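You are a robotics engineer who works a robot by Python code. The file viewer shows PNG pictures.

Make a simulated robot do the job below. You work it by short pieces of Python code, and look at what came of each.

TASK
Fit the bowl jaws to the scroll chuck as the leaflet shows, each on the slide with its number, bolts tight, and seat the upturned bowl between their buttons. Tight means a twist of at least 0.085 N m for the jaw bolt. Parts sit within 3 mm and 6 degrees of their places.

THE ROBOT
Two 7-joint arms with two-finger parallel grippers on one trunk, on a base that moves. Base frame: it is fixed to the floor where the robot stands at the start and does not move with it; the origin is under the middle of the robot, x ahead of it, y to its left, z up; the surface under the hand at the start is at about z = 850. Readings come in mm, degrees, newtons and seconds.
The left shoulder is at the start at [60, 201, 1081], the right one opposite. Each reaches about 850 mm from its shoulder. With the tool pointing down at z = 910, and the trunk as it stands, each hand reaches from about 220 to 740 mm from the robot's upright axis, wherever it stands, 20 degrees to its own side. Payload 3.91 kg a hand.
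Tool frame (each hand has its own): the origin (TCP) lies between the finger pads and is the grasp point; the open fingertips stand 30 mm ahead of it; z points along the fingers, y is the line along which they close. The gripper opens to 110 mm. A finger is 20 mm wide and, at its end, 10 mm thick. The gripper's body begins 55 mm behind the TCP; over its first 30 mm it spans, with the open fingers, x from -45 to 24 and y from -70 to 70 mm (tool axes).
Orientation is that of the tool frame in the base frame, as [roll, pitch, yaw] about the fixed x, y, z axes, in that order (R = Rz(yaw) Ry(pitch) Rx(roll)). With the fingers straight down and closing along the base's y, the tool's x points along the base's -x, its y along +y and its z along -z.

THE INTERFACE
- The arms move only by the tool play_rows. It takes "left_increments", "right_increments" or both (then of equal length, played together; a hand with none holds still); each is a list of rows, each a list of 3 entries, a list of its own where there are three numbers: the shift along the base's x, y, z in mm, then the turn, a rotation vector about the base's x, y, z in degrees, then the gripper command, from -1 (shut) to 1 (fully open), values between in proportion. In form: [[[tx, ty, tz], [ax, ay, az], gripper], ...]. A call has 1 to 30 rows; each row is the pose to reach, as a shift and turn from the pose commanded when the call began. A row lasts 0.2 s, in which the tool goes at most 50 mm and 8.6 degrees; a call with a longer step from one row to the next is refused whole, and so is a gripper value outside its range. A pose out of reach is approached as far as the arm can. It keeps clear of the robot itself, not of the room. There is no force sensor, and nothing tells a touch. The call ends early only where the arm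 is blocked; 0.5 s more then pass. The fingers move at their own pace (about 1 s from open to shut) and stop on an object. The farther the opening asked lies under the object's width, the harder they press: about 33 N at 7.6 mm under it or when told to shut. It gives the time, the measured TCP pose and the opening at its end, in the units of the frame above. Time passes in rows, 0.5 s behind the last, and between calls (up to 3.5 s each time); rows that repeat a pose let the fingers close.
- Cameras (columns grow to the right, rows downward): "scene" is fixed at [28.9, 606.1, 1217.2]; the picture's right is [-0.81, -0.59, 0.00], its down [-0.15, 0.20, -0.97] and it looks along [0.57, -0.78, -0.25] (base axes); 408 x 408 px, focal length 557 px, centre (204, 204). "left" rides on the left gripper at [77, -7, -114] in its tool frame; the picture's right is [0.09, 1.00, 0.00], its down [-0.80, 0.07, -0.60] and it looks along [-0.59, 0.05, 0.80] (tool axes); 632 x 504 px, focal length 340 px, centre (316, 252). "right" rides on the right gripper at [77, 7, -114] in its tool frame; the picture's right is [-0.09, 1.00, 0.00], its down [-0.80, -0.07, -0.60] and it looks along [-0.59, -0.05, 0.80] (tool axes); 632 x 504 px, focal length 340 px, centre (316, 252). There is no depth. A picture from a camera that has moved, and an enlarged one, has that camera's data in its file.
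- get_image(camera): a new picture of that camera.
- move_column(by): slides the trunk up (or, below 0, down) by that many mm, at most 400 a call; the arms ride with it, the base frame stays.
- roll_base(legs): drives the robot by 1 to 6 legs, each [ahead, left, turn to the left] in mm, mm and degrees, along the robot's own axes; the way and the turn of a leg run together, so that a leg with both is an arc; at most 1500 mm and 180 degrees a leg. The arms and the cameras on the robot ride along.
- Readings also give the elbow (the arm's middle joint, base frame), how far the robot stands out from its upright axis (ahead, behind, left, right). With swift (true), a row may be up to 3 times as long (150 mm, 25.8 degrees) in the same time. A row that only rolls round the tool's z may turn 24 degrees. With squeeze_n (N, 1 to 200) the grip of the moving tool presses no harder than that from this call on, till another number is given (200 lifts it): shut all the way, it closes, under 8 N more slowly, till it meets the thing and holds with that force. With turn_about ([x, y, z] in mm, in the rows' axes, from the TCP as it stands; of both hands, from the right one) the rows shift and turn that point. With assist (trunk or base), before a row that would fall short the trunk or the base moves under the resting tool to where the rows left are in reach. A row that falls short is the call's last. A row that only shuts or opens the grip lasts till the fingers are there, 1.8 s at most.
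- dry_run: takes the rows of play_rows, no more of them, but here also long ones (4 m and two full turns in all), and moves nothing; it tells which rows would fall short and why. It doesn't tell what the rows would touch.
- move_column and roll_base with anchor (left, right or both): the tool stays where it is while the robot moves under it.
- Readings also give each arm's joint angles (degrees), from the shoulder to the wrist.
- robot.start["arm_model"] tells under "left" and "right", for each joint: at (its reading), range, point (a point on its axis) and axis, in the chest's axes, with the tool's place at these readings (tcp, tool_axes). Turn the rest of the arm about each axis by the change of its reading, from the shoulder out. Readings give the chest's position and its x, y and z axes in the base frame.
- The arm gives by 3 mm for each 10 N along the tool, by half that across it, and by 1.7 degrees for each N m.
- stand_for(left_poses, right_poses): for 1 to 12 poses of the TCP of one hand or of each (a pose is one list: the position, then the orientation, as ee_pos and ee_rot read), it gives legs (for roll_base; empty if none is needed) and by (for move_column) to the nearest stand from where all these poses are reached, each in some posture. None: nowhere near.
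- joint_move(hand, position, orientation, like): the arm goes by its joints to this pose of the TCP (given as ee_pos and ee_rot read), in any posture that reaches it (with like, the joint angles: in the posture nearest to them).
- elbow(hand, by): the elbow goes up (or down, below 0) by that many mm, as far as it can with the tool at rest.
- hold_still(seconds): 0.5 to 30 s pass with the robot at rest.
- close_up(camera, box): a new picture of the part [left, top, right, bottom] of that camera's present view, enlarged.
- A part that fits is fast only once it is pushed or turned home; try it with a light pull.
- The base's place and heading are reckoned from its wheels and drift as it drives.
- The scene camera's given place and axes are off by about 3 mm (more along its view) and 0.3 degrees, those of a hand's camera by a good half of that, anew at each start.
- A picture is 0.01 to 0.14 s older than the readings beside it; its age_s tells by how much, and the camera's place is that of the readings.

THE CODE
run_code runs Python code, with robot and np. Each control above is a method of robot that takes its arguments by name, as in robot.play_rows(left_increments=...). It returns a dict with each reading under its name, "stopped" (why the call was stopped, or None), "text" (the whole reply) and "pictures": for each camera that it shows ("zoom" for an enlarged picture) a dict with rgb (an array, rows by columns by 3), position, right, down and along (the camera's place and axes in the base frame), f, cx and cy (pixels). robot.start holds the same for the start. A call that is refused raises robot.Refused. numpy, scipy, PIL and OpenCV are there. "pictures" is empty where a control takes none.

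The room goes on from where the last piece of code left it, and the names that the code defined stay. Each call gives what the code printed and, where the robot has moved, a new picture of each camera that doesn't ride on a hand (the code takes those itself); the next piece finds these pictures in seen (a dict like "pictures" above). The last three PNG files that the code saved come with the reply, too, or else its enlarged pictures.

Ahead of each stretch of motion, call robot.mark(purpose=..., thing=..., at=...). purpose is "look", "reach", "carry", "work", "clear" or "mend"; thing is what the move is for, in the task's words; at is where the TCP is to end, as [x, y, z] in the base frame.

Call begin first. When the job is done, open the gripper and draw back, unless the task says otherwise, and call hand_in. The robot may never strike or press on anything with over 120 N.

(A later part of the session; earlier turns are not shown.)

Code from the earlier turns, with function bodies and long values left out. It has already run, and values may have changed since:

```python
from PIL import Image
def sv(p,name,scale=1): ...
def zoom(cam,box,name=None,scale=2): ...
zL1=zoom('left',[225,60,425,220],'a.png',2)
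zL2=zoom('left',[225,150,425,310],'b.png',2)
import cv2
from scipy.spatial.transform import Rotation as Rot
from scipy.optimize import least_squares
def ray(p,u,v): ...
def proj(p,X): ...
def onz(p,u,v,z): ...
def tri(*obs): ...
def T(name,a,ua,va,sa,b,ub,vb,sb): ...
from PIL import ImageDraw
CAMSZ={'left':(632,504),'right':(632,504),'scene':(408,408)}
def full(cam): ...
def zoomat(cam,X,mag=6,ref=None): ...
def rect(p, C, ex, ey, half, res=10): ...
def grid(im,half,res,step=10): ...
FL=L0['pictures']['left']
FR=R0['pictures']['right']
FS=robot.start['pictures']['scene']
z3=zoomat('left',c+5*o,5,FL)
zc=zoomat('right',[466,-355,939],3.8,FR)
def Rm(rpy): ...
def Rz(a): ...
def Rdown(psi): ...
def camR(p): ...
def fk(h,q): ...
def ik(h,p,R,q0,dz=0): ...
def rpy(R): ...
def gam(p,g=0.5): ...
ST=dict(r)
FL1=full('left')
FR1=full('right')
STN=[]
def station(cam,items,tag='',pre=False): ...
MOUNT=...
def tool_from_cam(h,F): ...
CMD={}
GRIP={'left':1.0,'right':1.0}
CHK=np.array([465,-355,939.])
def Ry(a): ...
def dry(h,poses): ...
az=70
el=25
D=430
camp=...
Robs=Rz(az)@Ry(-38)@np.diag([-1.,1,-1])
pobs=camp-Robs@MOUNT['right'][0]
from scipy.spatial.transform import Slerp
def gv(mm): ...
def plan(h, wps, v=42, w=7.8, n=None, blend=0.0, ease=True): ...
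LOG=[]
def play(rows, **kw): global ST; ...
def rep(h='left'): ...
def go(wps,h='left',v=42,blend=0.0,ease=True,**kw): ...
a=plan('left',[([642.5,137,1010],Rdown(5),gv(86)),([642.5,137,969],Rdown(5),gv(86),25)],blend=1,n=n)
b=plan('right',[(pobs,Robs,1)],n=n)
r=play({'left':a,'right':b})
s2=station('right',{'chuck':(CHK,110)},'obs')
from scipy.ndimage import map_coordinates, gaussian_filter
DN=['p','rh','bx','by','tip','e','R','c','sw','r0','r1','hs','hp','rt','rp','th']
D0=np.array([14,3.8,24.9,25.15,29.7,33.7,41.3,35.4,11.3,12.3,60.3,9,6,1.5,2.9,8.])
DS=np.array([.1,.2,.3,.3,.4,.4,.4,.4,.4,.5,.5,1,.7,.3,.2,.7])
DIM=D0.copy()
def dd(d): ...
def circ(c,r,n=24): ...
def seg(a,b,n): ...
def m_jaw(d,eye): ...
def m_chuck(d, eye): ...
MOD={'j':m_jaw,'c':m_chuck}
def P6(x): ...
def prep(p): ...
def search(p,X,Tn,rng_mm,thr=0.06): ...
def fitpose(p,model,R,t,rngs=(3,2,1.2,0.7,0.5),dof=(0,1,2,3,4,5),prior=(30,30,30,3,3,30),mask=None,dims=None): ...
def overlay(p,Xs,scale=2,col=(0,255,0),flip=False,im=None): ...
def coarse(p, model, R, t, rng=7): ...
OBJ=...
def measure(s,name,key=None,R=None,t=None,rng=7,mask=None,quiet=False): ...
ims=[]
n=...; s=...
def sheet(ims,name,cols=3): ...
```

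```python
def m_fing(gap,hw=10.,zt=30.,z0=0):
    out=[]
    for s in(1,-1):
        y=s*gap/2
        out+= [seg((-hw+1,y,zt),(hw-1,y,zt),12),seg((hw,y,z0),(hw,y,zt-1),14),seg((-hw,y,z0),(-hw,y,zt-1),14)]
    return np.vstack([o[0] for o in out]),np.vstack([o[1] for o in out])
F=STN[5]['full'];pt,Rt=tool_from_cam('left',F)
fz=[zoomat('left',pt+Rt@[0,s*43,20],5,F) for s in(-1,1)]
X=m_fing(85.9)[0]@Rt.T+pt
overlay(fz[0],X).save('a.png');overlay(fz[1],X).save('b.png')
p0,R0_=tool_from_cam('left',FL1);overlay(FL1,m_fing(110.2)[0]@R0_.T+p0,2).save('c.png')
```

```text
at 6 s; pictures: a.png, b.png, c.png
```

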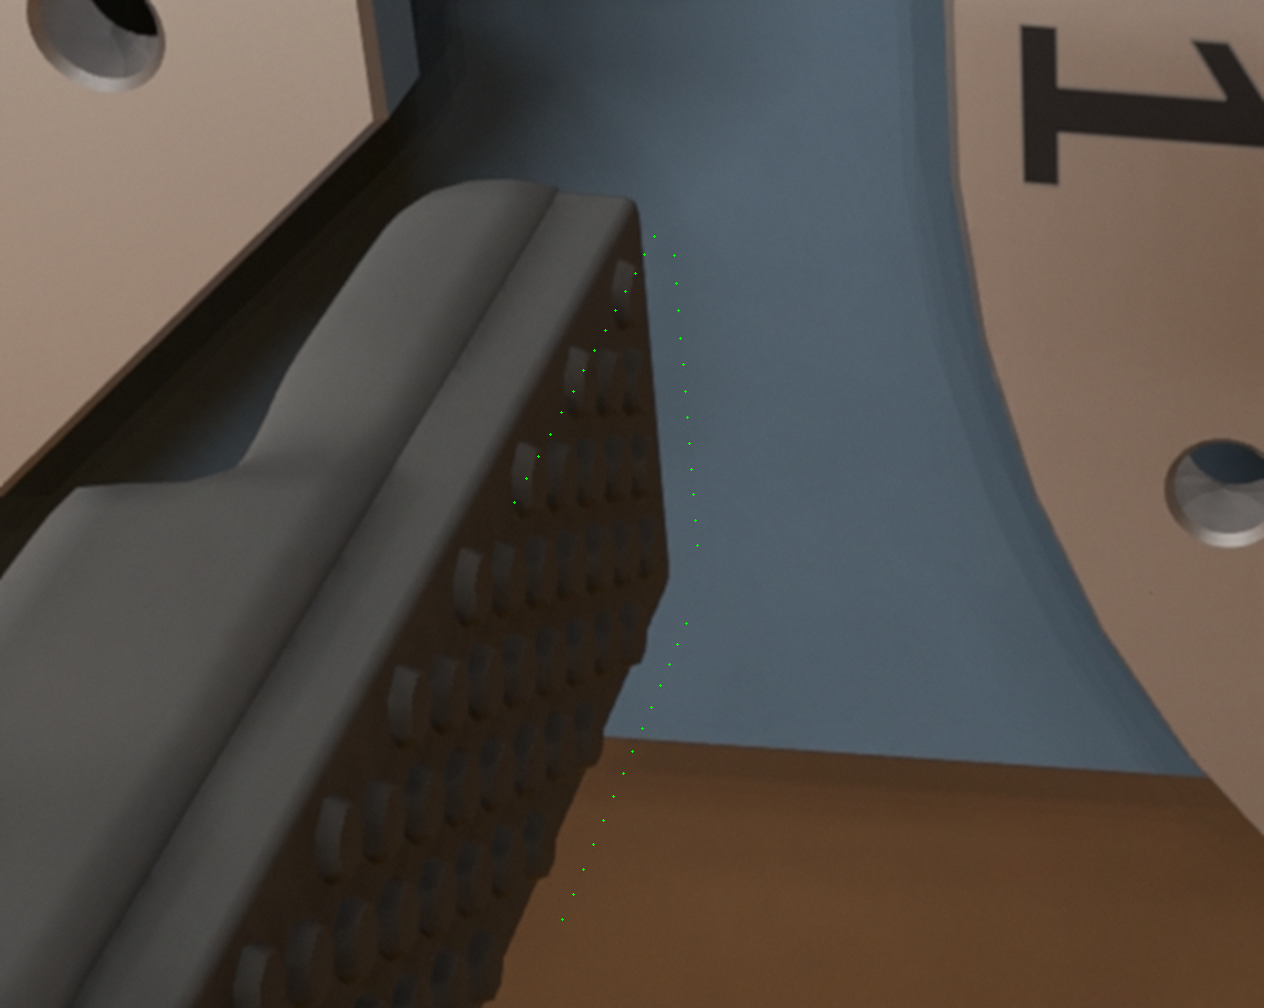

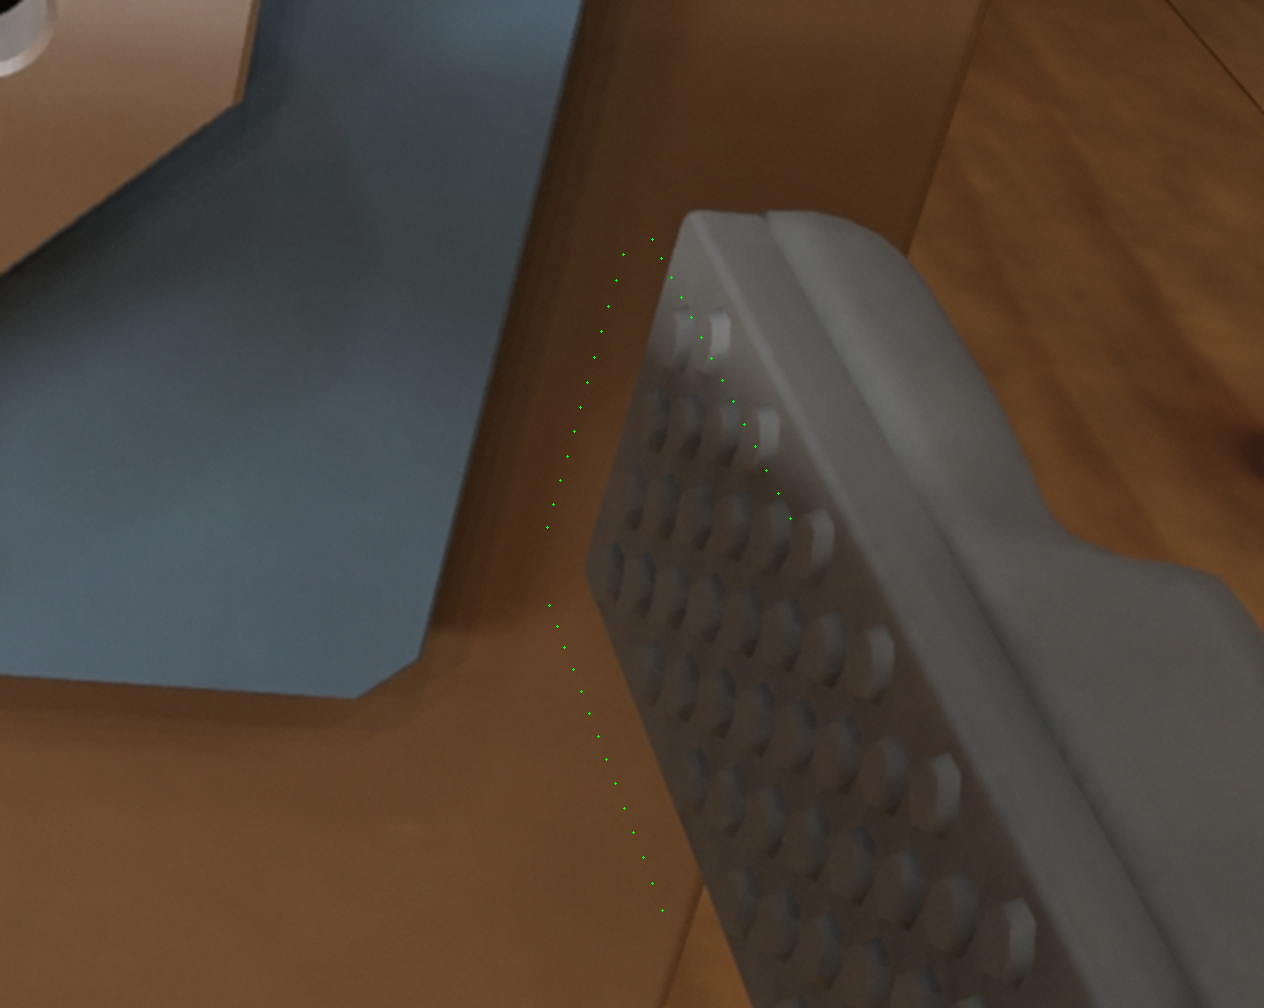

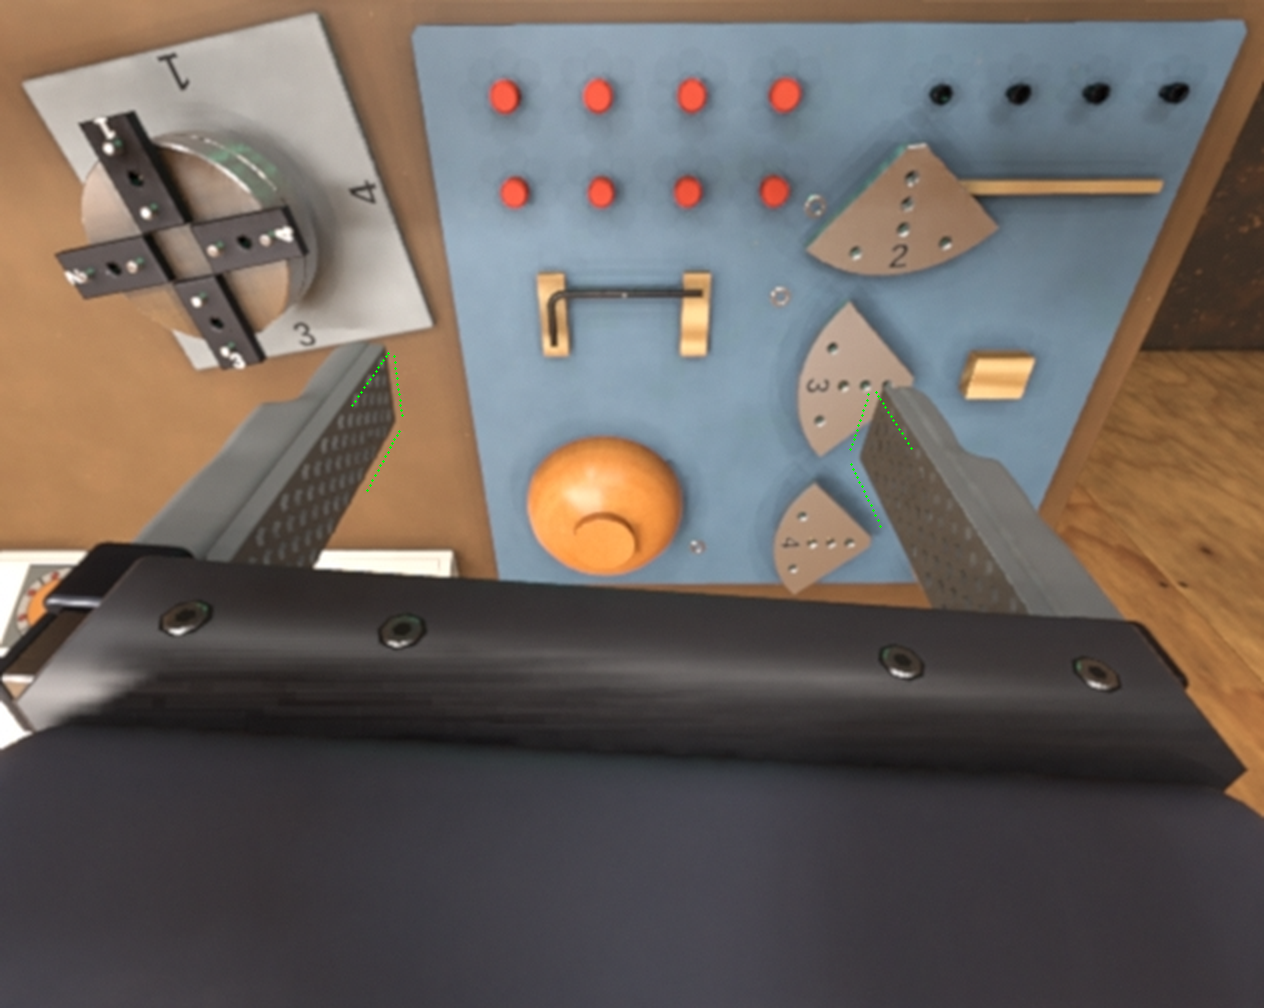

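```python
from scipy.sparse import lil_matrix
FOBS=[]
def fing_measure(pics,F,gap,x0=None):
    # fit the pads (shift in tool frame, recess, half width) and keep the edge points
    pt,Rt=tool_from_cam('left',F);x=np.array(x0 if x0 is not None else [0,0,-2,1.2,10.4])
    for rg in(1.2,0.7,0.5):
        ob=[]
        for p in pics:
            X,Tn=m_fing(gap+2*x[3],x[4]);m,n,sc,ok,b=search(p,(X+x[:3])@Rt.T+pt,Tn@Rt.T,rg);ob.append((p,m,n,sc,ok))
        def f(y):
            X=(m_fing(gap+2*y[3],y[4])[0]+y[:3])@Rt.T+pt
            return np.r_[np.concatenate([((proj(p,X[ok])-m[ok])*n[ok]).sum(1)/sc[ok] for p,m,n,sc,ok in ob]),0.2*(y-[0,0,0,1,10.2])/[2,2,2,1,.5]]
        s=least_squares(f,x,loss='cauchy',f_scale=rg/4);x=s.x
    print('fingers',gap,x,len(s.fun),np.median(np.abs(s.fun)))
    return dict(F=F,gap=gap,ob=ob,x=x,pt=pt,Rt=Rt)
FOBS=[fing_measure(fz,STN[5]['full'],86.0),fing_measure([FL1],FL1,110.0)]
FLAT={'chuck','j1','j3','j4'}
CAL={c:np.zeros(6) for c in('left','right','scene')};CAL['pre']=np.zeros(3);CAL['f']=np.array([1.,10.2])
def corrected(p,s):
    # the picture with the camera pose that the adjustment believes
    Rc,tc=campose(s,CAL,s.get('d',np.zeros(6)));q=dict(p);q.update(position=tc,right=Rc[:,0],down=Rc[:,1],along=Rc[:,2]);return q
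def campose(s,cal,d):
    F=s['full'];Rm_,tm=P6(cal[s['cam']])
    if s['cam']=='scene':
        R=Rot.from_matrix(camR(F)).as_matrix();return R@Rm_,F['position']+R@tm
    if 'T' not in s: s['T']=tool_from_cam(s['cam'],F)
    pt,Rt=s['T'];Rd,td=P6(d);Rt=Rd@Rt;pt=pt+td
    if s['pre']:
        Q=Rz(cal['pre'][2]);Rt=Q@Rt;pt=Q@pt+[cal['pre'][0],cal['pre'][1],0]
    return Rt@Rm_@MOUNT[s['cam']][1],pt+Rt@(MOUNT[s['cam']][0]+tm)
def BA(verbose=True,sig=(0.9,0.1),freedims=True):
    global DIM
    names=[n for n in OBJ if any(n in s['obs'] for s in STN)];use=[s for s in STN if s['obs']]
    blocks={};x0=[];pri=[];mu=[]
    def add(k,v,p,m=None):
        blocks[k]=slice(len(x0),len(x0)+len(v));x0.extend(v);pri.extend(p);mu.extend(np.zeros(len(v)) if m is None else m)
    add('left',CAL['left'],[2]*3+[.2]*3);add('right',CAL['right'],[2]*3+[.2]*3);add('scene',CAL['scene'],[4,4,6,.4,.4,.4]);add('pre',CAL['pre'],[3,3,.3]);add('f',CAL['f'],[1,.5],[1,10.2])
    add('dim',DIM,DS,D0)
    for n in names: add(n,np.zeros(6),[100]*3+([.03,.03,30] if n in FLAT else [30]*3))
    for i,s in enumerate(use):
        if s['cam']!='scene': add(i,s.get('d',np.zeros(6)),[sig[0]]*3+[sig[1]]*3)
    x0=np.array(x0,float);pri=np.array(pri,float);mu=np.array(mu,float)
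    for s in use:
        for n,o in s['obs'].items():
            if 'J' not in o:
                X=o['model'](D0,o['eye'])[0][o['idx']];o['X0']=X
                o['J']=np.stack([(o['model'](D0+0.01*e,o['eye'])[0][o['idx']]-X)/0.01 for e in np.eye(len(D0))],-1)
    def res(x,parts=False):
        cal={k:x[blocks[k]] for k in CAL};d=x[blocks['dim']]-D0;out=[];info=[]
        OP={}
        for n in names:
            Rr,tt=P6(x[blocks[n]]);OP[n]=(Rr@OBJ[n][0],OBJ[n][1]+tt)
        for i,s in enumerate(use):
            Rc,tc=campose(s,cal,x[blocks[i]] if i in blocks else None)
            for n,o in s['obs'].items():
                X=((o['X0']+o['J']@d)@OP[n][0].T+OP[n][1]-tc)@Rc;p=o['pic']
                r=((X[:,:2]/X[:,2:]*p['f']+[p['cx'],p['cy']]-o['m'])*o['n']).sum(1)/o['sc']
                out.append(r/0.4);info.append((s['cam'],s['tag'],n,np.sqrt(np.mean(r**2))))
        Rm_,tm=P6(cal['left']);Rc=Rm_@MOUNT['left'][1];tc=MOUNT['left'][0]+tm
        for fo in FOBS:
            X=(m_fing(fo['gap']+2*cal['f'][0],cal['f'][1])[0]-tc)@Rc
            for p,m,n,sc,ok in fo['ob']:
                r=((X[ok,:2]/X[ok,2:]*p['f']+[p['cx'],p['cy']]-m[ok])*n[ok]).sum(1)/sc[ok];out.append(r/0.6);info.append(('fing',fo['gap'],'',np.median(np.abs(r))))
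        if parts: return info,OP
        r=np.concatenate(out);r=np.sign(r)*np.sqrt(2*0.35**2*(np.sqrt(1+(r/0.35)**2)-1))
        return np.r_[r,(x-mu)/pri]
    s_=least_squares(res,x0,x_scale=np.minimum(pri,1),max_nfev=15);x=s_.x
    sd=np.sqrt(np.diag(np.linalg.inv(s_.jac.T@s_.jac)))
    info,OP=res(x,True)
    for k in CAL: CAL[k]=x[blocks[k]]
    DIM=x[blocks['dim']]
    for n in names: OBJ[n]=[OP[n][0],OP[n][1]]
    for i,s in enumerate(use):
        if i in blocks: s['d']=x[blocks[i]]
    if verbose:
        for k in CAL: print(k,CAL[k],'sd',sd[blocks[k]])
        print({a:round(float(b),2) for a,b in zip(DN,DIM)})
        for n in names: print(n,OBJ[n][1],np.round(rpy(OBJ[n][0]),2),'sd',sd[blocks[n]][:3])
        for s in use:
            if s['cam']!='scene': print(s['cam'],s['tag'],'d',s['d'],'true-cmd',None if s['cmd'] is None else s['T'][0]+s['d'][:3]-s['cmd'][0],None if s['cmd'] is None else Rot.from_matrix(P6(s['d'])[0]@s['T'][1]@s['cmd'][1].T).as_rotvec(degrees=True))
        print([(a[0],a[2],round(float(a[3]),2)) for a in info])
BA()
```

```text
fingers 86.0 [ 0.22  0.38 -0.11  1.81  9.88] 85 0.04900048938614888
fingers 110.0 [ 0.22  0.39 -0.14  2.24  9.85] 85 0.06523883085974173
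left [-2.28  0.1   4.02  0.19 -0.04 -0.1 ] sd [0.45 0.26 0.78 0.07 0.08 0.09]
right [ 0.37  0.64  0.64 -0.09 -0.13 -0.17] sd [0.89 0.96 1.1  0.1  0.1  0.1 ]
scene [ 1.97 -1.32  3.92 -0.36 -0.01 -0.13] sd [1.44 1.21 1.48 0.06 0.08 0.06]
pre [ 1.35 -2.39  0.09] sd [0.86 1.04 0.09]
f [0.61 9.61] sd [0.27 0.11]
{'p': 14.03, 'rh': 3.74, 'bx': 24.95, 'by': 25.2, 'tip': 29.66, 'e': 33.73, 'R': 41.59, 'c': 35.93, 'sw': 11.58, 'r0': 12.65, 'r1': 61.22, 'hs': 8.96, 'hp': 6.15, 'rt': 1.6, 'rp': 2.94, 'th': 8.0}
chuck [ 467.93 -356.9   934.37] [ 0.01  0.01 15.54] sd [0.67 0.67 0.93]
j1 [645.44 141.75 889.93] [  0.01   0.   -84.44] sd [0.82 0.73 0.96]
j3 [526.27  25.04 890.18] [  0.01  -0.   -84.42] sd [0.68 0.62 0.92]
j4 [655.49  37.51 889.8 ] [  0.01   0.   -84.37] sd [0.77 0.65 0.94]
j2 [420.14  19.05 883.28] [ 1.07  9.32 12.18] sd [0.66 0.63 0.92]
left start2 d [ 0.36  0.91 -0.19 -0.07 -0.05  0.04] true-cmd [ 0.36  0.91 -0.19] [0.07 0.11 0.11]
right start2 d [-0.22  0.63 -0.45  0.    0.03 -0.  ] true-cmd [-0.22  0.63 -0.45] [0.11 0.23 0.02]
left start d [ 0.81  0.57  0.32  0.03  0.06 -0.01] true-cmd None None
right start d [-0.69 -0.79 -0.77 -0.05  0.01  0.09] true-cmd None None
left hover j1 d [ 0.04 -1.27 -0.33 -0.03 -0.03  0.03] true-cmd [-2.    0.89  1.29] [ 0.04  0.04 -0.01]
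right obs d [-0.28  0.09  1.37  0.1   0.05 -0.  ] true-cmd [-0.87  1.2   1.17] [-0.17 -0.06 -0.21]
[('left', 'chuck', 0.15), ('left', 'j2', 0.18), ('left', 'j3', 0.21), ('left', 'j4', 0.19), ('right', 'chuck', 0.12), ('scene', 'chuck', 0.2), ('scene', 'j2', 0.09), ('scene', 'j3', 0.23), ('scene', 'j4', 0.25), ('scene', 'j1', 0.16), ('left', 'j2', 0.13), ('left', 'j3', 0.13), ('left', 'j4', 0.14), ('left', 'j1', 0.26), ('right', 'chuck', 0.13), ('left', 'j1', 0.12), ('left', 'j4', 0.12), ('right', 'chuck', 0.13), ('fing', '', 0.02), ('fing', '', 0.04), ('fing', '', 0.05)]
at 6 s; pictures: none, as the robot has not moved
```

```python
SS=[s for s in STN if s['cam']=='scene'][0]
def tool_true(s):
    pt,Rt=s['T'];Rd,td=P6(s.get('d',np.zeros(6)));return pt+td,Rd@Rt
pt,Rt=tool_true(STN[5]);print(pt)
z=corrected(zoomat('scene',pt+[0,0,-45],5,FS),SS)
X=m_fing(86+1.2,9.6)[0]@Rt.T+pt
im=overlay(z,X,3);im=overlay(z,m_jaw(DIM,None)[0]@OBJ['j1'][0].T+OBJ['j1'][1],3,im=im);im.save('a.png')
```

```text
[640.5  137.89 970.29]
at 6 s; pictures: a.png
```

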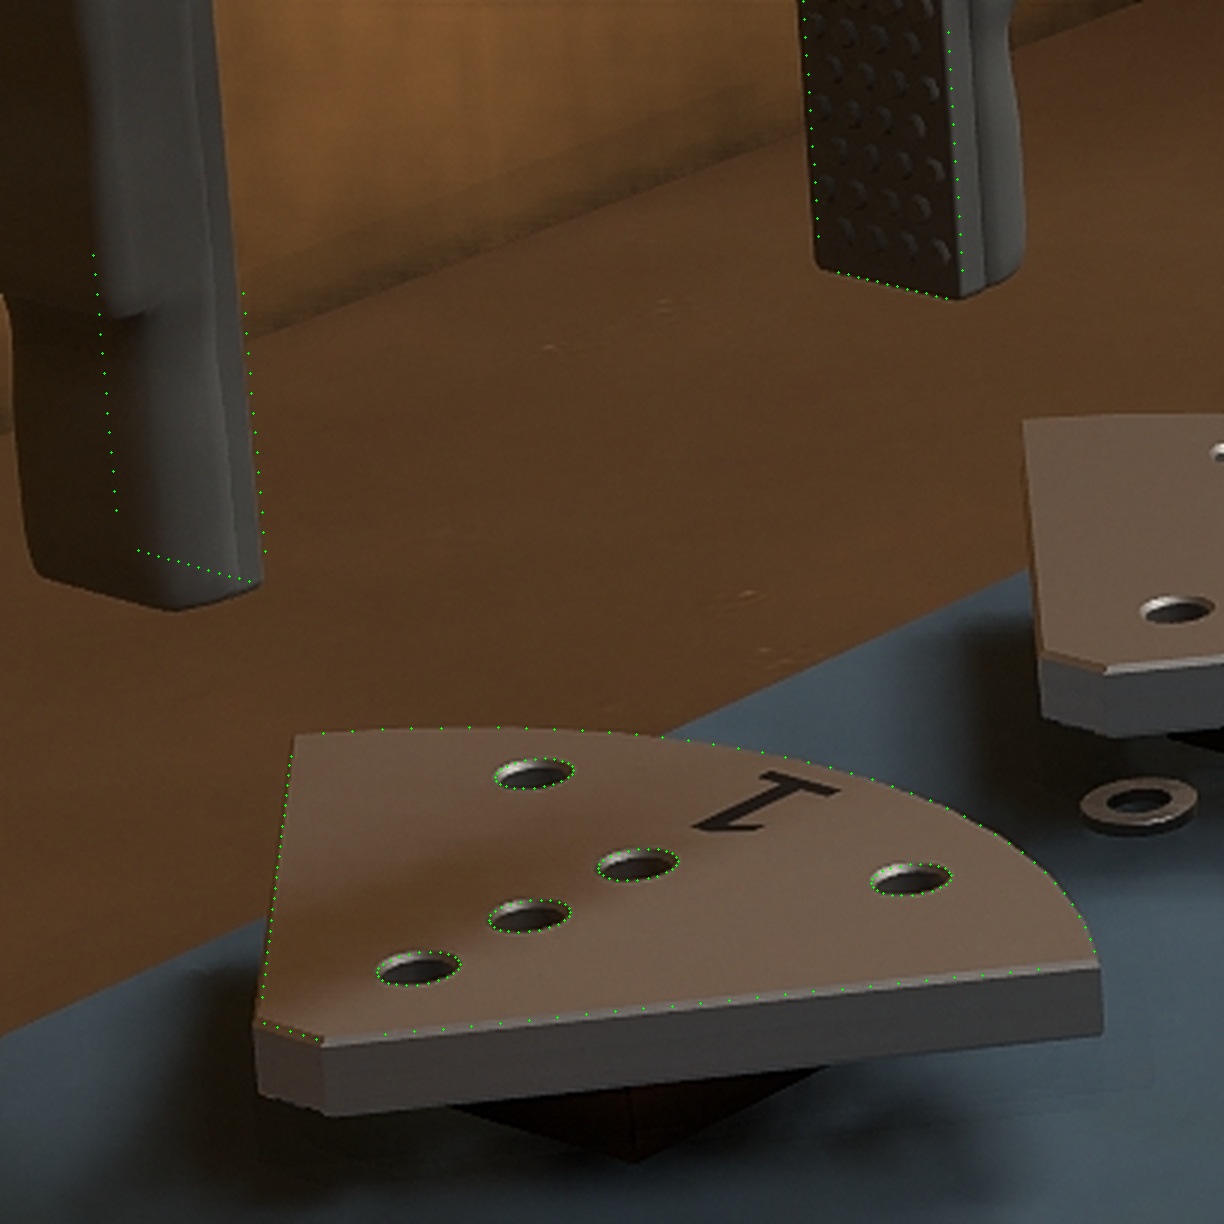

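```python
EXTRA_OK=("left joints allow a turn about the tool's z of","right joints allow a turn about the tool's z of")
for k in EXTRA_OK: robot.start[k]=None
def Rjaw(Rj,flip=False):
    # tool square to the jaw: tool y inward (or outward), z into the plate
    y=Rj[:,0]*(1 if flip else -1);z=-Rj[:,2];return np.stack([np.cross(y,z),y,z],1)
def cmd_for(s,p,R):
    # commanded pose that brings the true tool to (p,R), from the offset seen at station s
    pt,Rt=tool_true(s);return s['cmd'][0]+p-pt,R@Rt.T@s['cmd'][1]
def corr_measure(s,name,key=None,R=None,t=None,rng=3,mask=None,dof=(0,1,2,3,4,5),store=True):
    # fit in the corrected frame of the station
    key=key or name;p=s['pics'][name];q=corrected(p,s);model=MOD[name[0]]
    if R is None: R,t=OBJ[key]
    if rng: t=coarse(q,model,R,t,rng)
    R,t,o=fitpose(q,model,R,t,rngs=(1.5,1,0.7,0.5),mask=mask,dof=dof);o.update(pic=p,model=model,R=R,t=t,q=q)
    if store: s['obs'][key]=o
    return o
def locate(s,names,sig=(0.9,0.1),mask=None,rng=4):
    # true pose of the hand at station s from things that stand still
    s['T']=tool_from_cam(s['cam'],s['full']);s['d']=np.zeros(6)
    for n in names: corr_measure(s,n,rng=rng,mask=mask)
    def res(d):
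        Rc,tc=campose(s,CAL,d);out=[]
        for n in names:
            o=s['obs'][n];X=(o['model'](DIM,o['eye'])[0][o['idx']]@OBJ[n][0].T+OBJ[n][1]-tc)@Rc;p=o['pic']
            out.append(((X[:,:2]/X[:,2:]*p['f']+[p['cx'],p['cy']]-o['m'])*o['n']).sum(1)/o['sc']/0.4)
        r=np.concatenate(out);r=np.sign(r)*np.sqrt(2*0.35**2*(np.sqrt(1+(r/0.35)**2)-1))
        return np.r_[r,d/([sig[0]*2]*3+[sig[1]]*3)]
    z=least_squares(res,np.zeros(6));s['d']=z.x;pt,Rt=tool_true(s)
    print('located',s['tag'],'d',z.x,'N',[s['obs'][n]['N'] for n in names],'rms',round(float(np.sqrt(np.mean(z.fun[:-6]**2))*0.4),3),'| true',pt,'true-cmd',pt-s['cmd'][0],Rot.from_matrix(Rt@s['cmd'][1].T).as_rotvec(degrees=True))
    return pt,Rt
Rj,tj=OBJ['j1'];pg=tj+Rj@[5.9,0,30-6];Rg=Rjaw(Rj)
pc,Rc=cmd_for(STN[5],pg,Rg)
robot.mark(purpose='reach',thing='bowl jaw 1',at=pg.tolist())
go([(pc+[0,0,20],Rc,gv(84),25),(pc,Rc,gv(82),14)],blend=0.5)
s=station('left',{'j1':(tj+Rj@[5,0,0],135)},'at j1');pt,Rt=locate(s,['j1'])
print('jaw in tool',Rt.T@(tj-pt),Rot.from_matrix(Rt.T@Rg).as_rotvec(degrees=True))
z=corrected(zoomat('scene',pt+[0,0,-30],6,FS),SS)
X=m_jaw(DIM,None)[0][120:]
im=overlay(z,m_fing(82+1.2,9.6)[0]@Rt.T+pt,3);im=overlay(z,np.vstack([X,X-[0,0,7.8]])@Rj.T+tj,3,im=im);im.save('a.png')
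sv(s['pics']['j1'],'b.png',2)
```

```text
left t 7.6 cmd [648.01 134.99 912.64] cam-tcp [-1.19  1.96  1.97] rot [ 0.02  0.27 -0.05] read [-0.71  2.11  0.36] gap 81.9 q [3.0, 52.7, -14.0, 63.0, -9.7, 61.7, -1.5] trunk [-525.0, 65.0]
located at j1 d [-1.41 -0.99 -0.45 -0.02 -0.01  0.02] N [195] rms 0.092 | true [645.42 135.96 914.16] true-cmd [-2.6   0.97  1.52] [-0.    0.26 -0.03]
jaw in tool [-0.68  5.77 24.22] [-0.02 -0.22 -0.01]
at 8 s; pictures: scene, a.png, b.png
```

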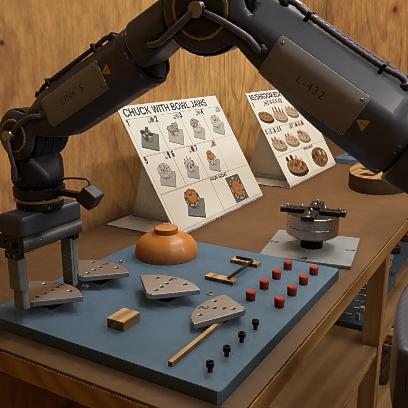

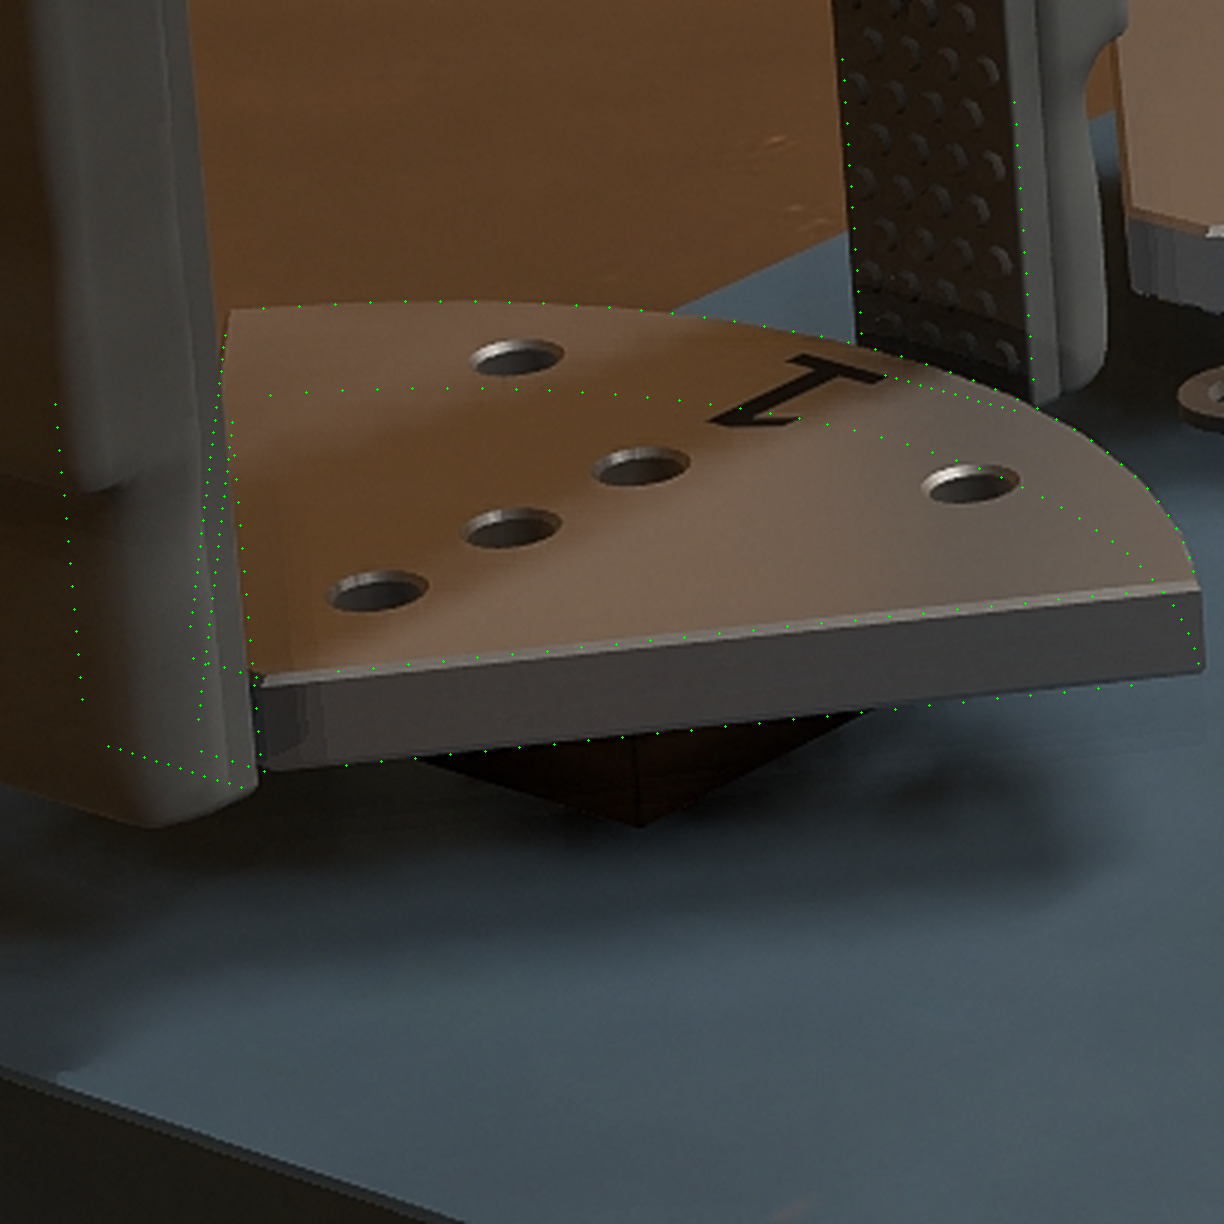

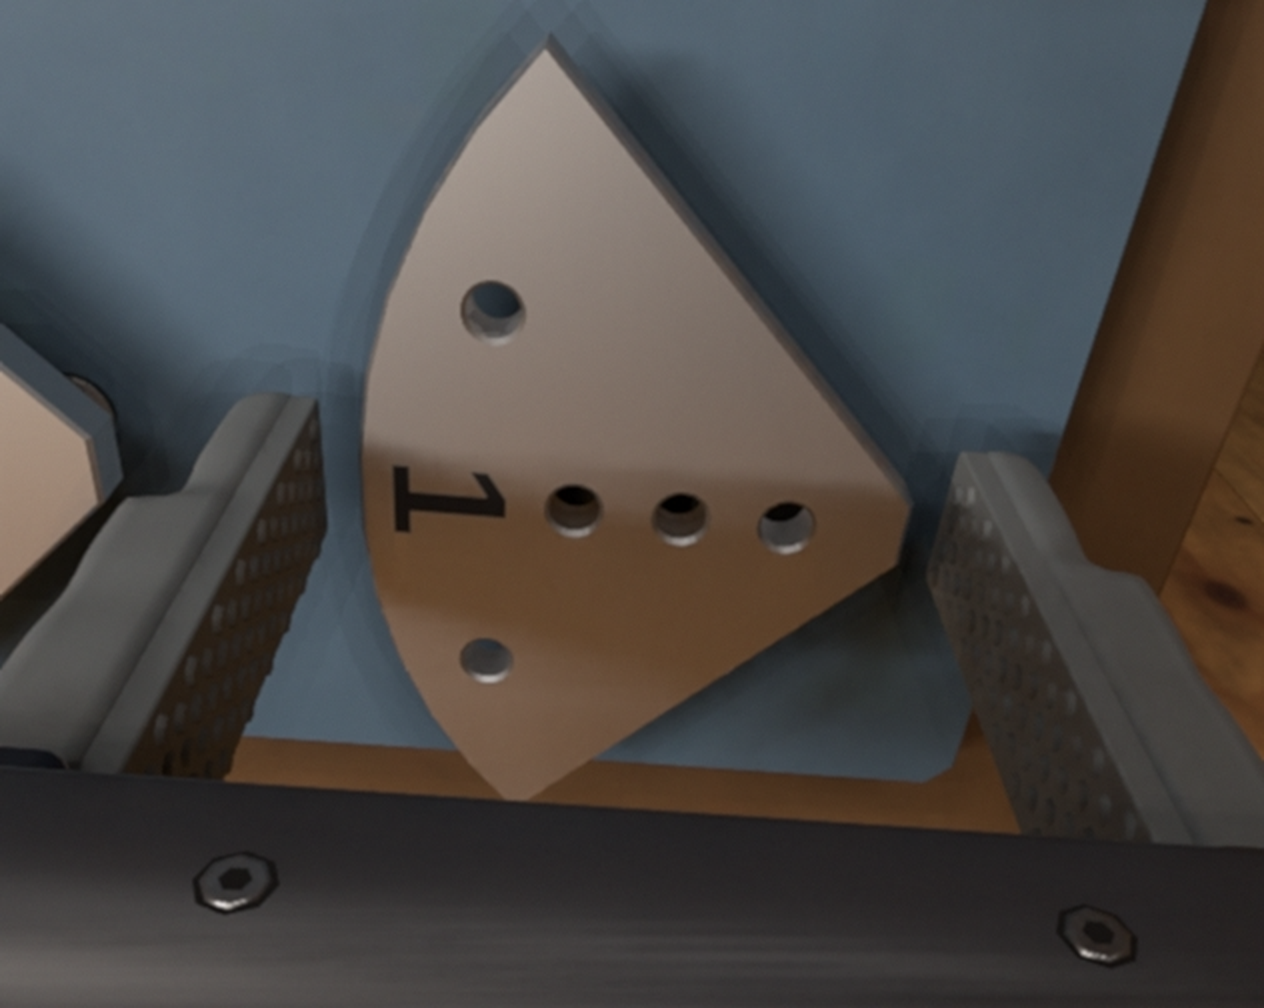

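```python
SL={3:0,4:90,1:180,2:270}
def slot(k,h=8.):
    Rc_,tc_=OBJ['chuck'];R=Rc_@Rz(SL[k]);return R,tc_+R@[dd(DIM)['c'],0,h]
def grip(g,h='left',n=1,**kw):
    r=play({h:[(CMD[h][0],CMD[h][1],g)]*n},**kw);print('gap',ST[h+'_finger_gap'],'t',ST['time']);return r
OFF=np.array([-2.3,0.9,1.4])
grip(-1)
assert 66<ST['left_finger_gap']<73
Rs,ts=slot(1);ph=ts+Rs@[5.9,0,24+20]-OFF
robot.mark(purpose='carry',thing='bowl jaw 1',at=(ph-[0,0,20]).tolist())
p0,R0_=CMD['left']
go([(p0+[0,0,45],R0_,None,20),(ph+[0,0,22],Rjaw(Rs)),(ph,Rjaw(Rs),None,15)],blend=1.0)
s=station('left',{'chuck':(OBJ['chuck'][1],150),'j1':(ts+[0,0,20],135)},'hover slide1')
s2=station('right',{'chuck':(OBJ['chuck'][1]+[0,0,10],130)},'obs2')
sv(s['full'],'a.png',2);sv(s['pics']['chuck'],'b.png',2);Image.fromarray(s2['pics']['chuck']['rgb']).rotate(180).resize((1264,1008)).save('c.png')
```

```text
gap 71.3 t 8.9
left t 13.3 cmd [ 429.95 -369.01  984.99] cam-tcp [-0.72  1.05  0.26] rot [-0.    0.31  0.32] read [-1.05  1.21 -0.09] gap 71.3 q [-45.8, 57.8, 9.3, 75.2, -22.0, 65.5, -10.0] trunk [-525.0, 65.0]
at 13 s; pictures: scene, a.png, b.png, c.png
```

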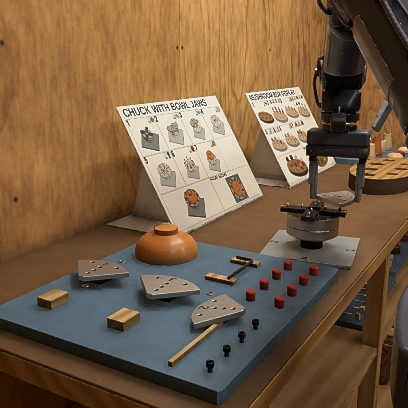

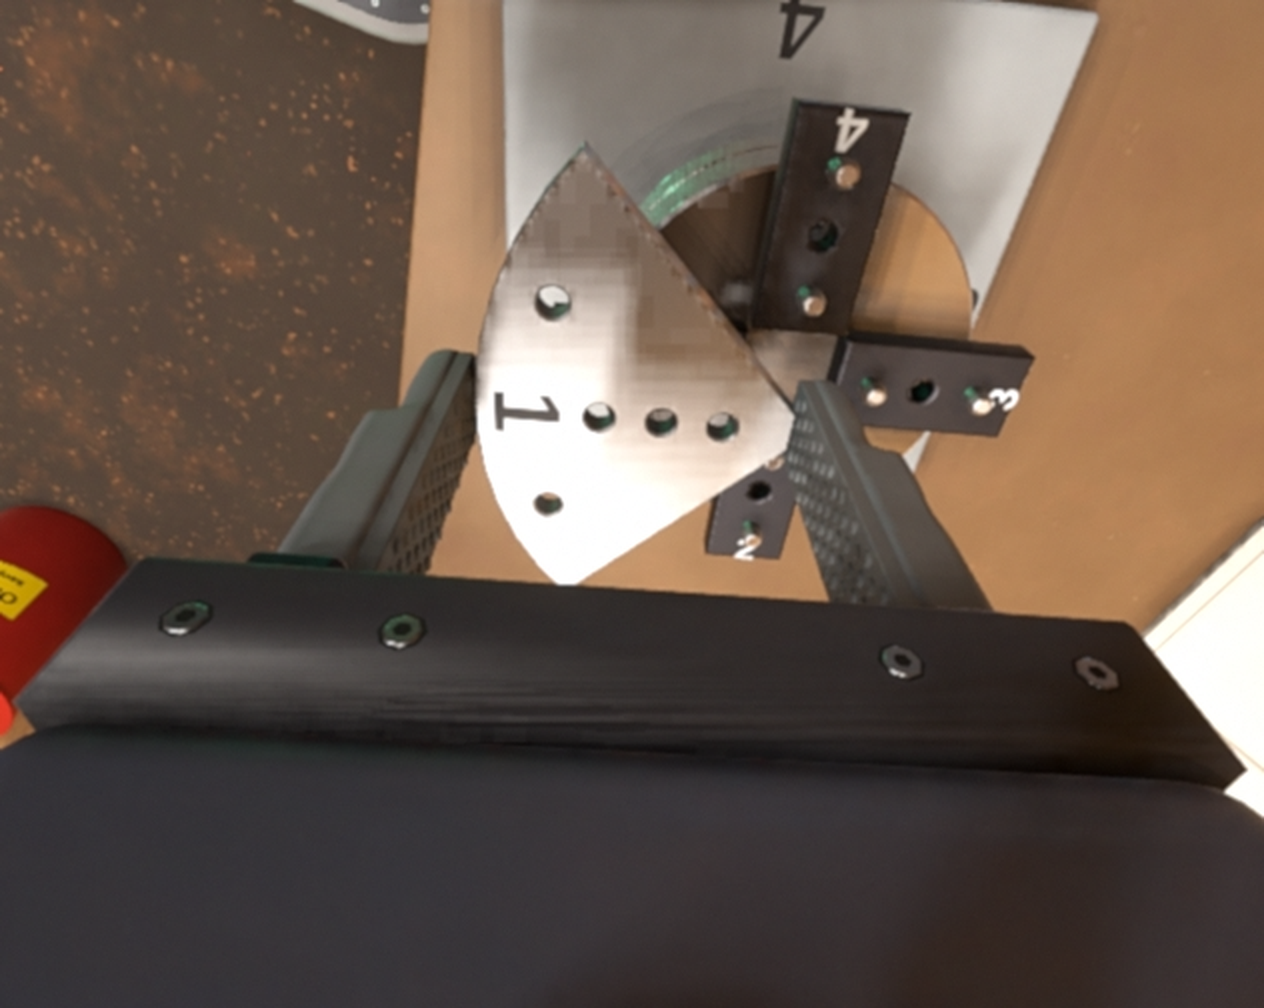

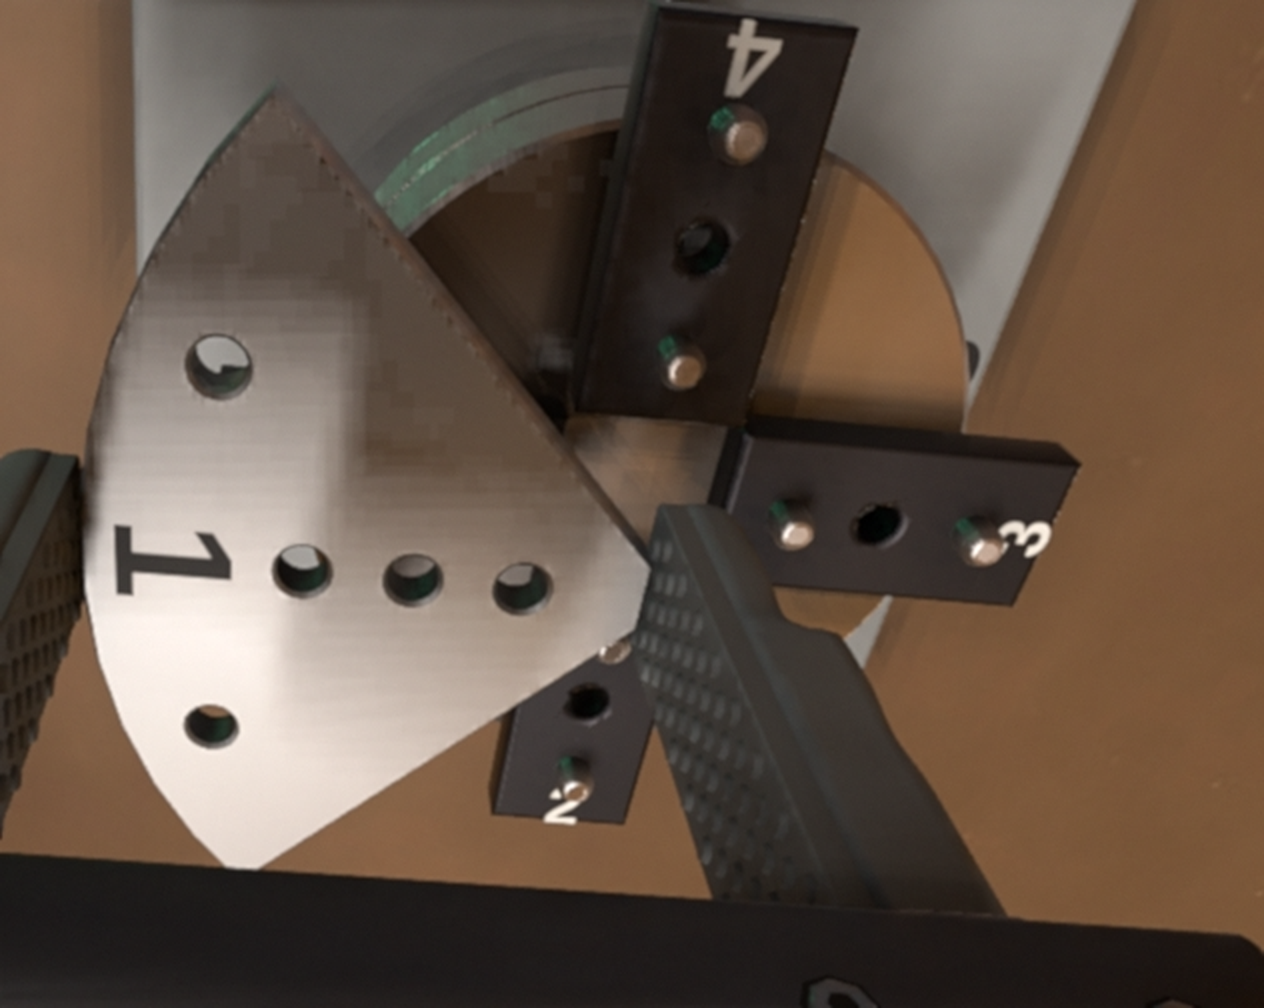

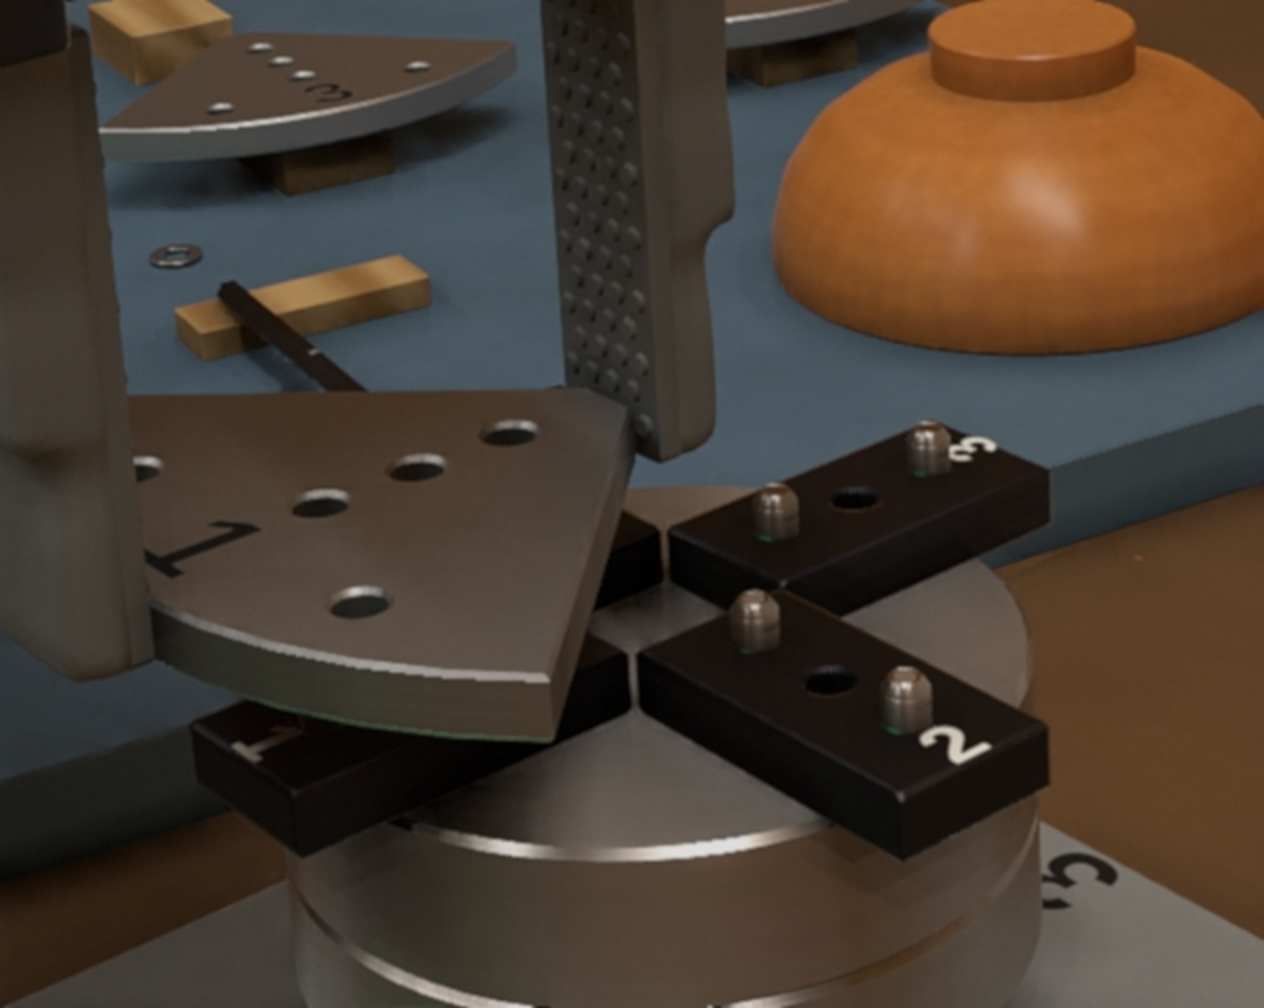

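```python
def jaw_hull(R,t):
    X=m_jaw(DIM,None)[0][120:];X=np.vstack([X,[[20.3,53.8,0],[20.3,-53.8,0]]]);return np.vstack([X,X-[0,0,8]])@R.T+t
def fing_hulls(pt,Rt,gap):
    out=[]
    for s_ in(1,-1):
        for (z0,z1,th) in((0,30.3,11),(-60,3,17)):
            out.append(np.array([[x,s_*y,z] for x in(-10.5,10.5) for y in(gap/2-0.3,gap/2+th) for z in(z0,z1)])@Rt.T+pt)
    return out
def occl(q,hulls,body=False):
    Hs=[cv2.convexHull(proj(q,h).astype('float32')) for h in hulls]
    def mask(Xo,Xw):
        uv=proj(q,Xw);ok=np.ones(len(uv),bool)
        for H in Hs: ok&=np.array([cv2.pointPolygonTest(H,(float(u),float(v)),True)<-2 for u,v in uv])
        if body:
            a=(uv-[q['cx'],q['cy']])/q['f']*340+[316,252];ok&=a[:,1]<274+0.064*(a[:,0]-75)
        return ok
    return mask
def held_measure(sL,sR,key,pic,Rj,tj,others=(),scene=True):
    # sL, sR: stations of the left and right camera; adds observations of the held jaw and the chuck
    sL['T']=tool_from_cam('left',sL['full']);sL['d']=np.r_[sL['cmd'][0]+OFF-sL['T'][0],0,0,0]
    pt,Rt=tool_true(sL);gap=ST['left_finger_gap'];fh=fing_hulls(pt,Rt,gap)
    OBJ[key]=[Rj,tj];ims=[]
    sS=dict(cam='scene',full=FS,pics={},tag='scene '+key,pre=False,obs={},cmd=None)
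    views=[sL,sR]
    if scene:
        sS['pics'][pic]=sS['pics']['chuck']=zoomat('scene',(tj+OBJ['chuck'][1])/2,5,FS);STN.append(sS);views.append(sS)
    sR['pics'].setdefault(pic,sR['pics']['chuck'])
    if 'd' not in sR:
        ref=[x for x in STN if x['cam']=='right' and 'd' in x][-1];sR['T']=tool_from_cam('right',sR['full']);pr,Rr=tool_true(ref)
        sR['d']=np.r_[pr-sR['T'][0],Rot.from_matrix(Rr@sR['T'][1].T).as_rotvec(degrees=True)]
    for s in views:
        q=corrected(s['pics'][pic],s);near=[h for h in fh if s['cam']!='left' and (h.mean(0)-tj)@q['along']<0] if s['cam']!='left' else []
        o=corr_measure(s,pic,key,Rj,tj,rng=3,mask=occl(q,near,s['cam']=='left'))
        im=overlay(q,m_jaw(DIM,None)[0][o['idx']]@o['R'].T+o['t'],1)
        q=corrected(s['pics']['chuck'],s)
        o2=corr_measure(s,'chuck',rng=2,mask=occl(q,fh+[jaw_hull(Rj,tj)]+[jaw_hull(*OBJ[n]) for n in others],s['cam']=='left'))
        im2=overlay(q,m_chuck(DIM,o2['eye'])[0][o2['idx']]@o2['R'].T+o2['t'],1)
        for n in others:
            s['pics'][n]=s['pics']['chuck'];o3=corr_measure(s,n,rng=0,mask=occl(q,fh+[jaw_hull(Rj,tj)],s['cam']=='left'))
            im2=overlay(q,m_jaw(DIM,None)[0][o3['idx']]@o3['R'].T+o3['t'],1,col=(255,0,255),im=im2)
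        print(s['cam'],'jaw',o['t'],np.round(rpy(o['R']),2),o['N'],'chuck',o2['t'],np.round(rpy(o2['R']),2),o2['N'])
        ims+=[im.resize((632,504)),im2.resize((632,504))]
    sheet(ims,'a.png',2)
def rel(key,k):
    Rs,ts=slot(k);Rj,tj=OBJ[key];print(key,'vs slot',k,'shift',Rs.T@(tj-ts),'turn',Rot.from_matrix(Rs.T@Rj).as_rotvec(degrees=True))
sL,sR=STN[-2],STN[-1]
held_measure(sL,sR,'j1h','j1',Rs,ts+[0,0,20])
BA();rel('j1h',1)
```

```text
left jaw [ 433.56 -367.35  962.39] [   0.66   -0.3  -164.11] 180 chuck [ 465.83 -357.99  935.62] [ 0.78  0.44 15.93] 126
right jaw [ 433.04 -373.93  965.96] [   0.57   -0.04 -164.42] 122 chuck [ 468.64 -355.04  933.52] [-0.03 -0.01 15.58] 142
scene jaw [ 435.06 -366.25  962.34] [   0.33    0.16 -162.97] 146 chuck [ 465.82 -352.05  935.8 ] [ 0.26  0.19 15.62] 193
left [-2.19  0.08  3.75  0.18 -0.02 -0.09] sd [0.39 0.22 0.67 0.06 0.07 0.07]
right [ 0.16  0.63 -0.12 -0.03 -0.1  -0.16] sd [0.78 0.83 0.96 0.09 0.08 0.08]
scene [ 1.69 -0.83  3.45 -0.33 -0.01 -0.08] sd [1.22 1.05 1.19 0.05 0.07 0.05]
pre [ 1.45 -2.04  0.08] sd [0.81 0.98 0.08]
f [0.7  9.63] sd [0.23 0.11]
{'p': 14.03, 'rh': 3.75, 'bx': 24.97, 'by': 25.22, 'tip': 29.6, 'e': 33.75, 'R': 41.65, 'c': 35.96, 'sw': 11.64, 'r0': 12.66, 'r1': 61.32, 'hs': 8.9, 'hp': 6.18, 'rt': 1.63, 'rp': 2.95, 'th': 8.0}
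chuck [ 468.18 -357.04  934.07] [ 0.02  0.03 15.56] sd [0.5  0.5  0.78]
j1 [645.81 142.09 889.95] [  0.01   0.01 -84.48] sd [0.66 0.55 0.82]
j3 [526.57  25.33 890.06] [  0.02  -0.01 -84.45] sd [0.54 0.46 0.79]
j4 [655.84  37.78 889.79] [  0.03   0.01 -84.39] sd [0.61 0.49 0.81]
j2 [420.35  19.37 883.07] [ 1.09  9.28 12.17] sd [0.52 0.49 0.79]
j1h [ 435.52 -366.52  962.02] [   0.27    0.13 -163.94] sd [0.5  0.52 0.77]
left start2 d [ 0.63  0.96 -0.22 -0.06 -0.07  0.04] true-cmd [ 0.63  0.96 -0.22] [0.08 0.09 0.11]
right start2 d [-0.25  0.59 -0.69  0.    0.03  0.01] true-cmd [-0.25  0.59 -0.69] [0.11 0.23 0.04]
left start d [ 0.91  0.62  0.38  0.03  0.04 -0.02] true-cmd None None
right start d [-0.78 -0.8  -1.13 -0.04  0.03  0.1 ] true-cmd None None
left hover j1 d [ 0.48 -0.94 -0.39 -0.02 -0.05  0.02] true-cmd [-1.56  1.22  1.23] [ 0.04  0.03 -0.02]
right obs d [-0.34 -0.02  0.86  0.1   0.07  0.01] true-cmd [-0.92  1.1   0.66] [-0.17 -0.04 -0.2 ]
left at j1 d [-0.97 -0.65 -0.53 -0.02 -0.01  0.01] true-cmd [-2.16  1.31  1.44] [-0.01  0.26 -0.04]
left hover slide1 d [ 0.44  0.55  0.48  0.08  0.   -0.01] true-cmd [-0.28  1.61  0.74] [0.08 0.31 0.31]
right obs2 d [-0.11 -0.19  1.21  0.01 -0.02 -0.04] true-cmd [-1.17  0.56  0.65] [-0.16 -0.06 -0.19]
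[('left', 'chuck', 0.16), ('left', 'j2', 0.18), ('left', 'j3', 0.22), ('left', 'j4', 0.19), ('right', 'chuck', 0.14), ('scene', 'chuck', 0.19), ('scene', 'j2', 0.09), ('scene', 'j3', 0.24), ('scene', 'j4', 0.25), ('scene', 'j1', 0.17), ('left', 'j2', 0.14), ('left', 'j3', 0.13), ('left', 'j4', 0.14), ('left', 'j1', 0.26), ('right', 'chuck', 0.13), ('left', 'j1', 0.13), ('left', 'j4', 0.12), ('right', 'chuck', 0.13), ('left', 'j1', 0.1), ('left', 'j1h', 0.14), ('left', 'chuck', 0.23), ('right', 'j1h', 0.28), ('right', 'chuck', 0.15), ('scene', 'j1h', 0.17), ('scene', 'chuck', 0.16), ('fing', '', 0.02), ('fing', '', 0.05), ('fing', '', 0.06)]
j1h vs slot 1 shift [-1.94  0.37 19.94] turn [0.29 0.16 0.5 ]
at 13 s; pictures: a.png
```

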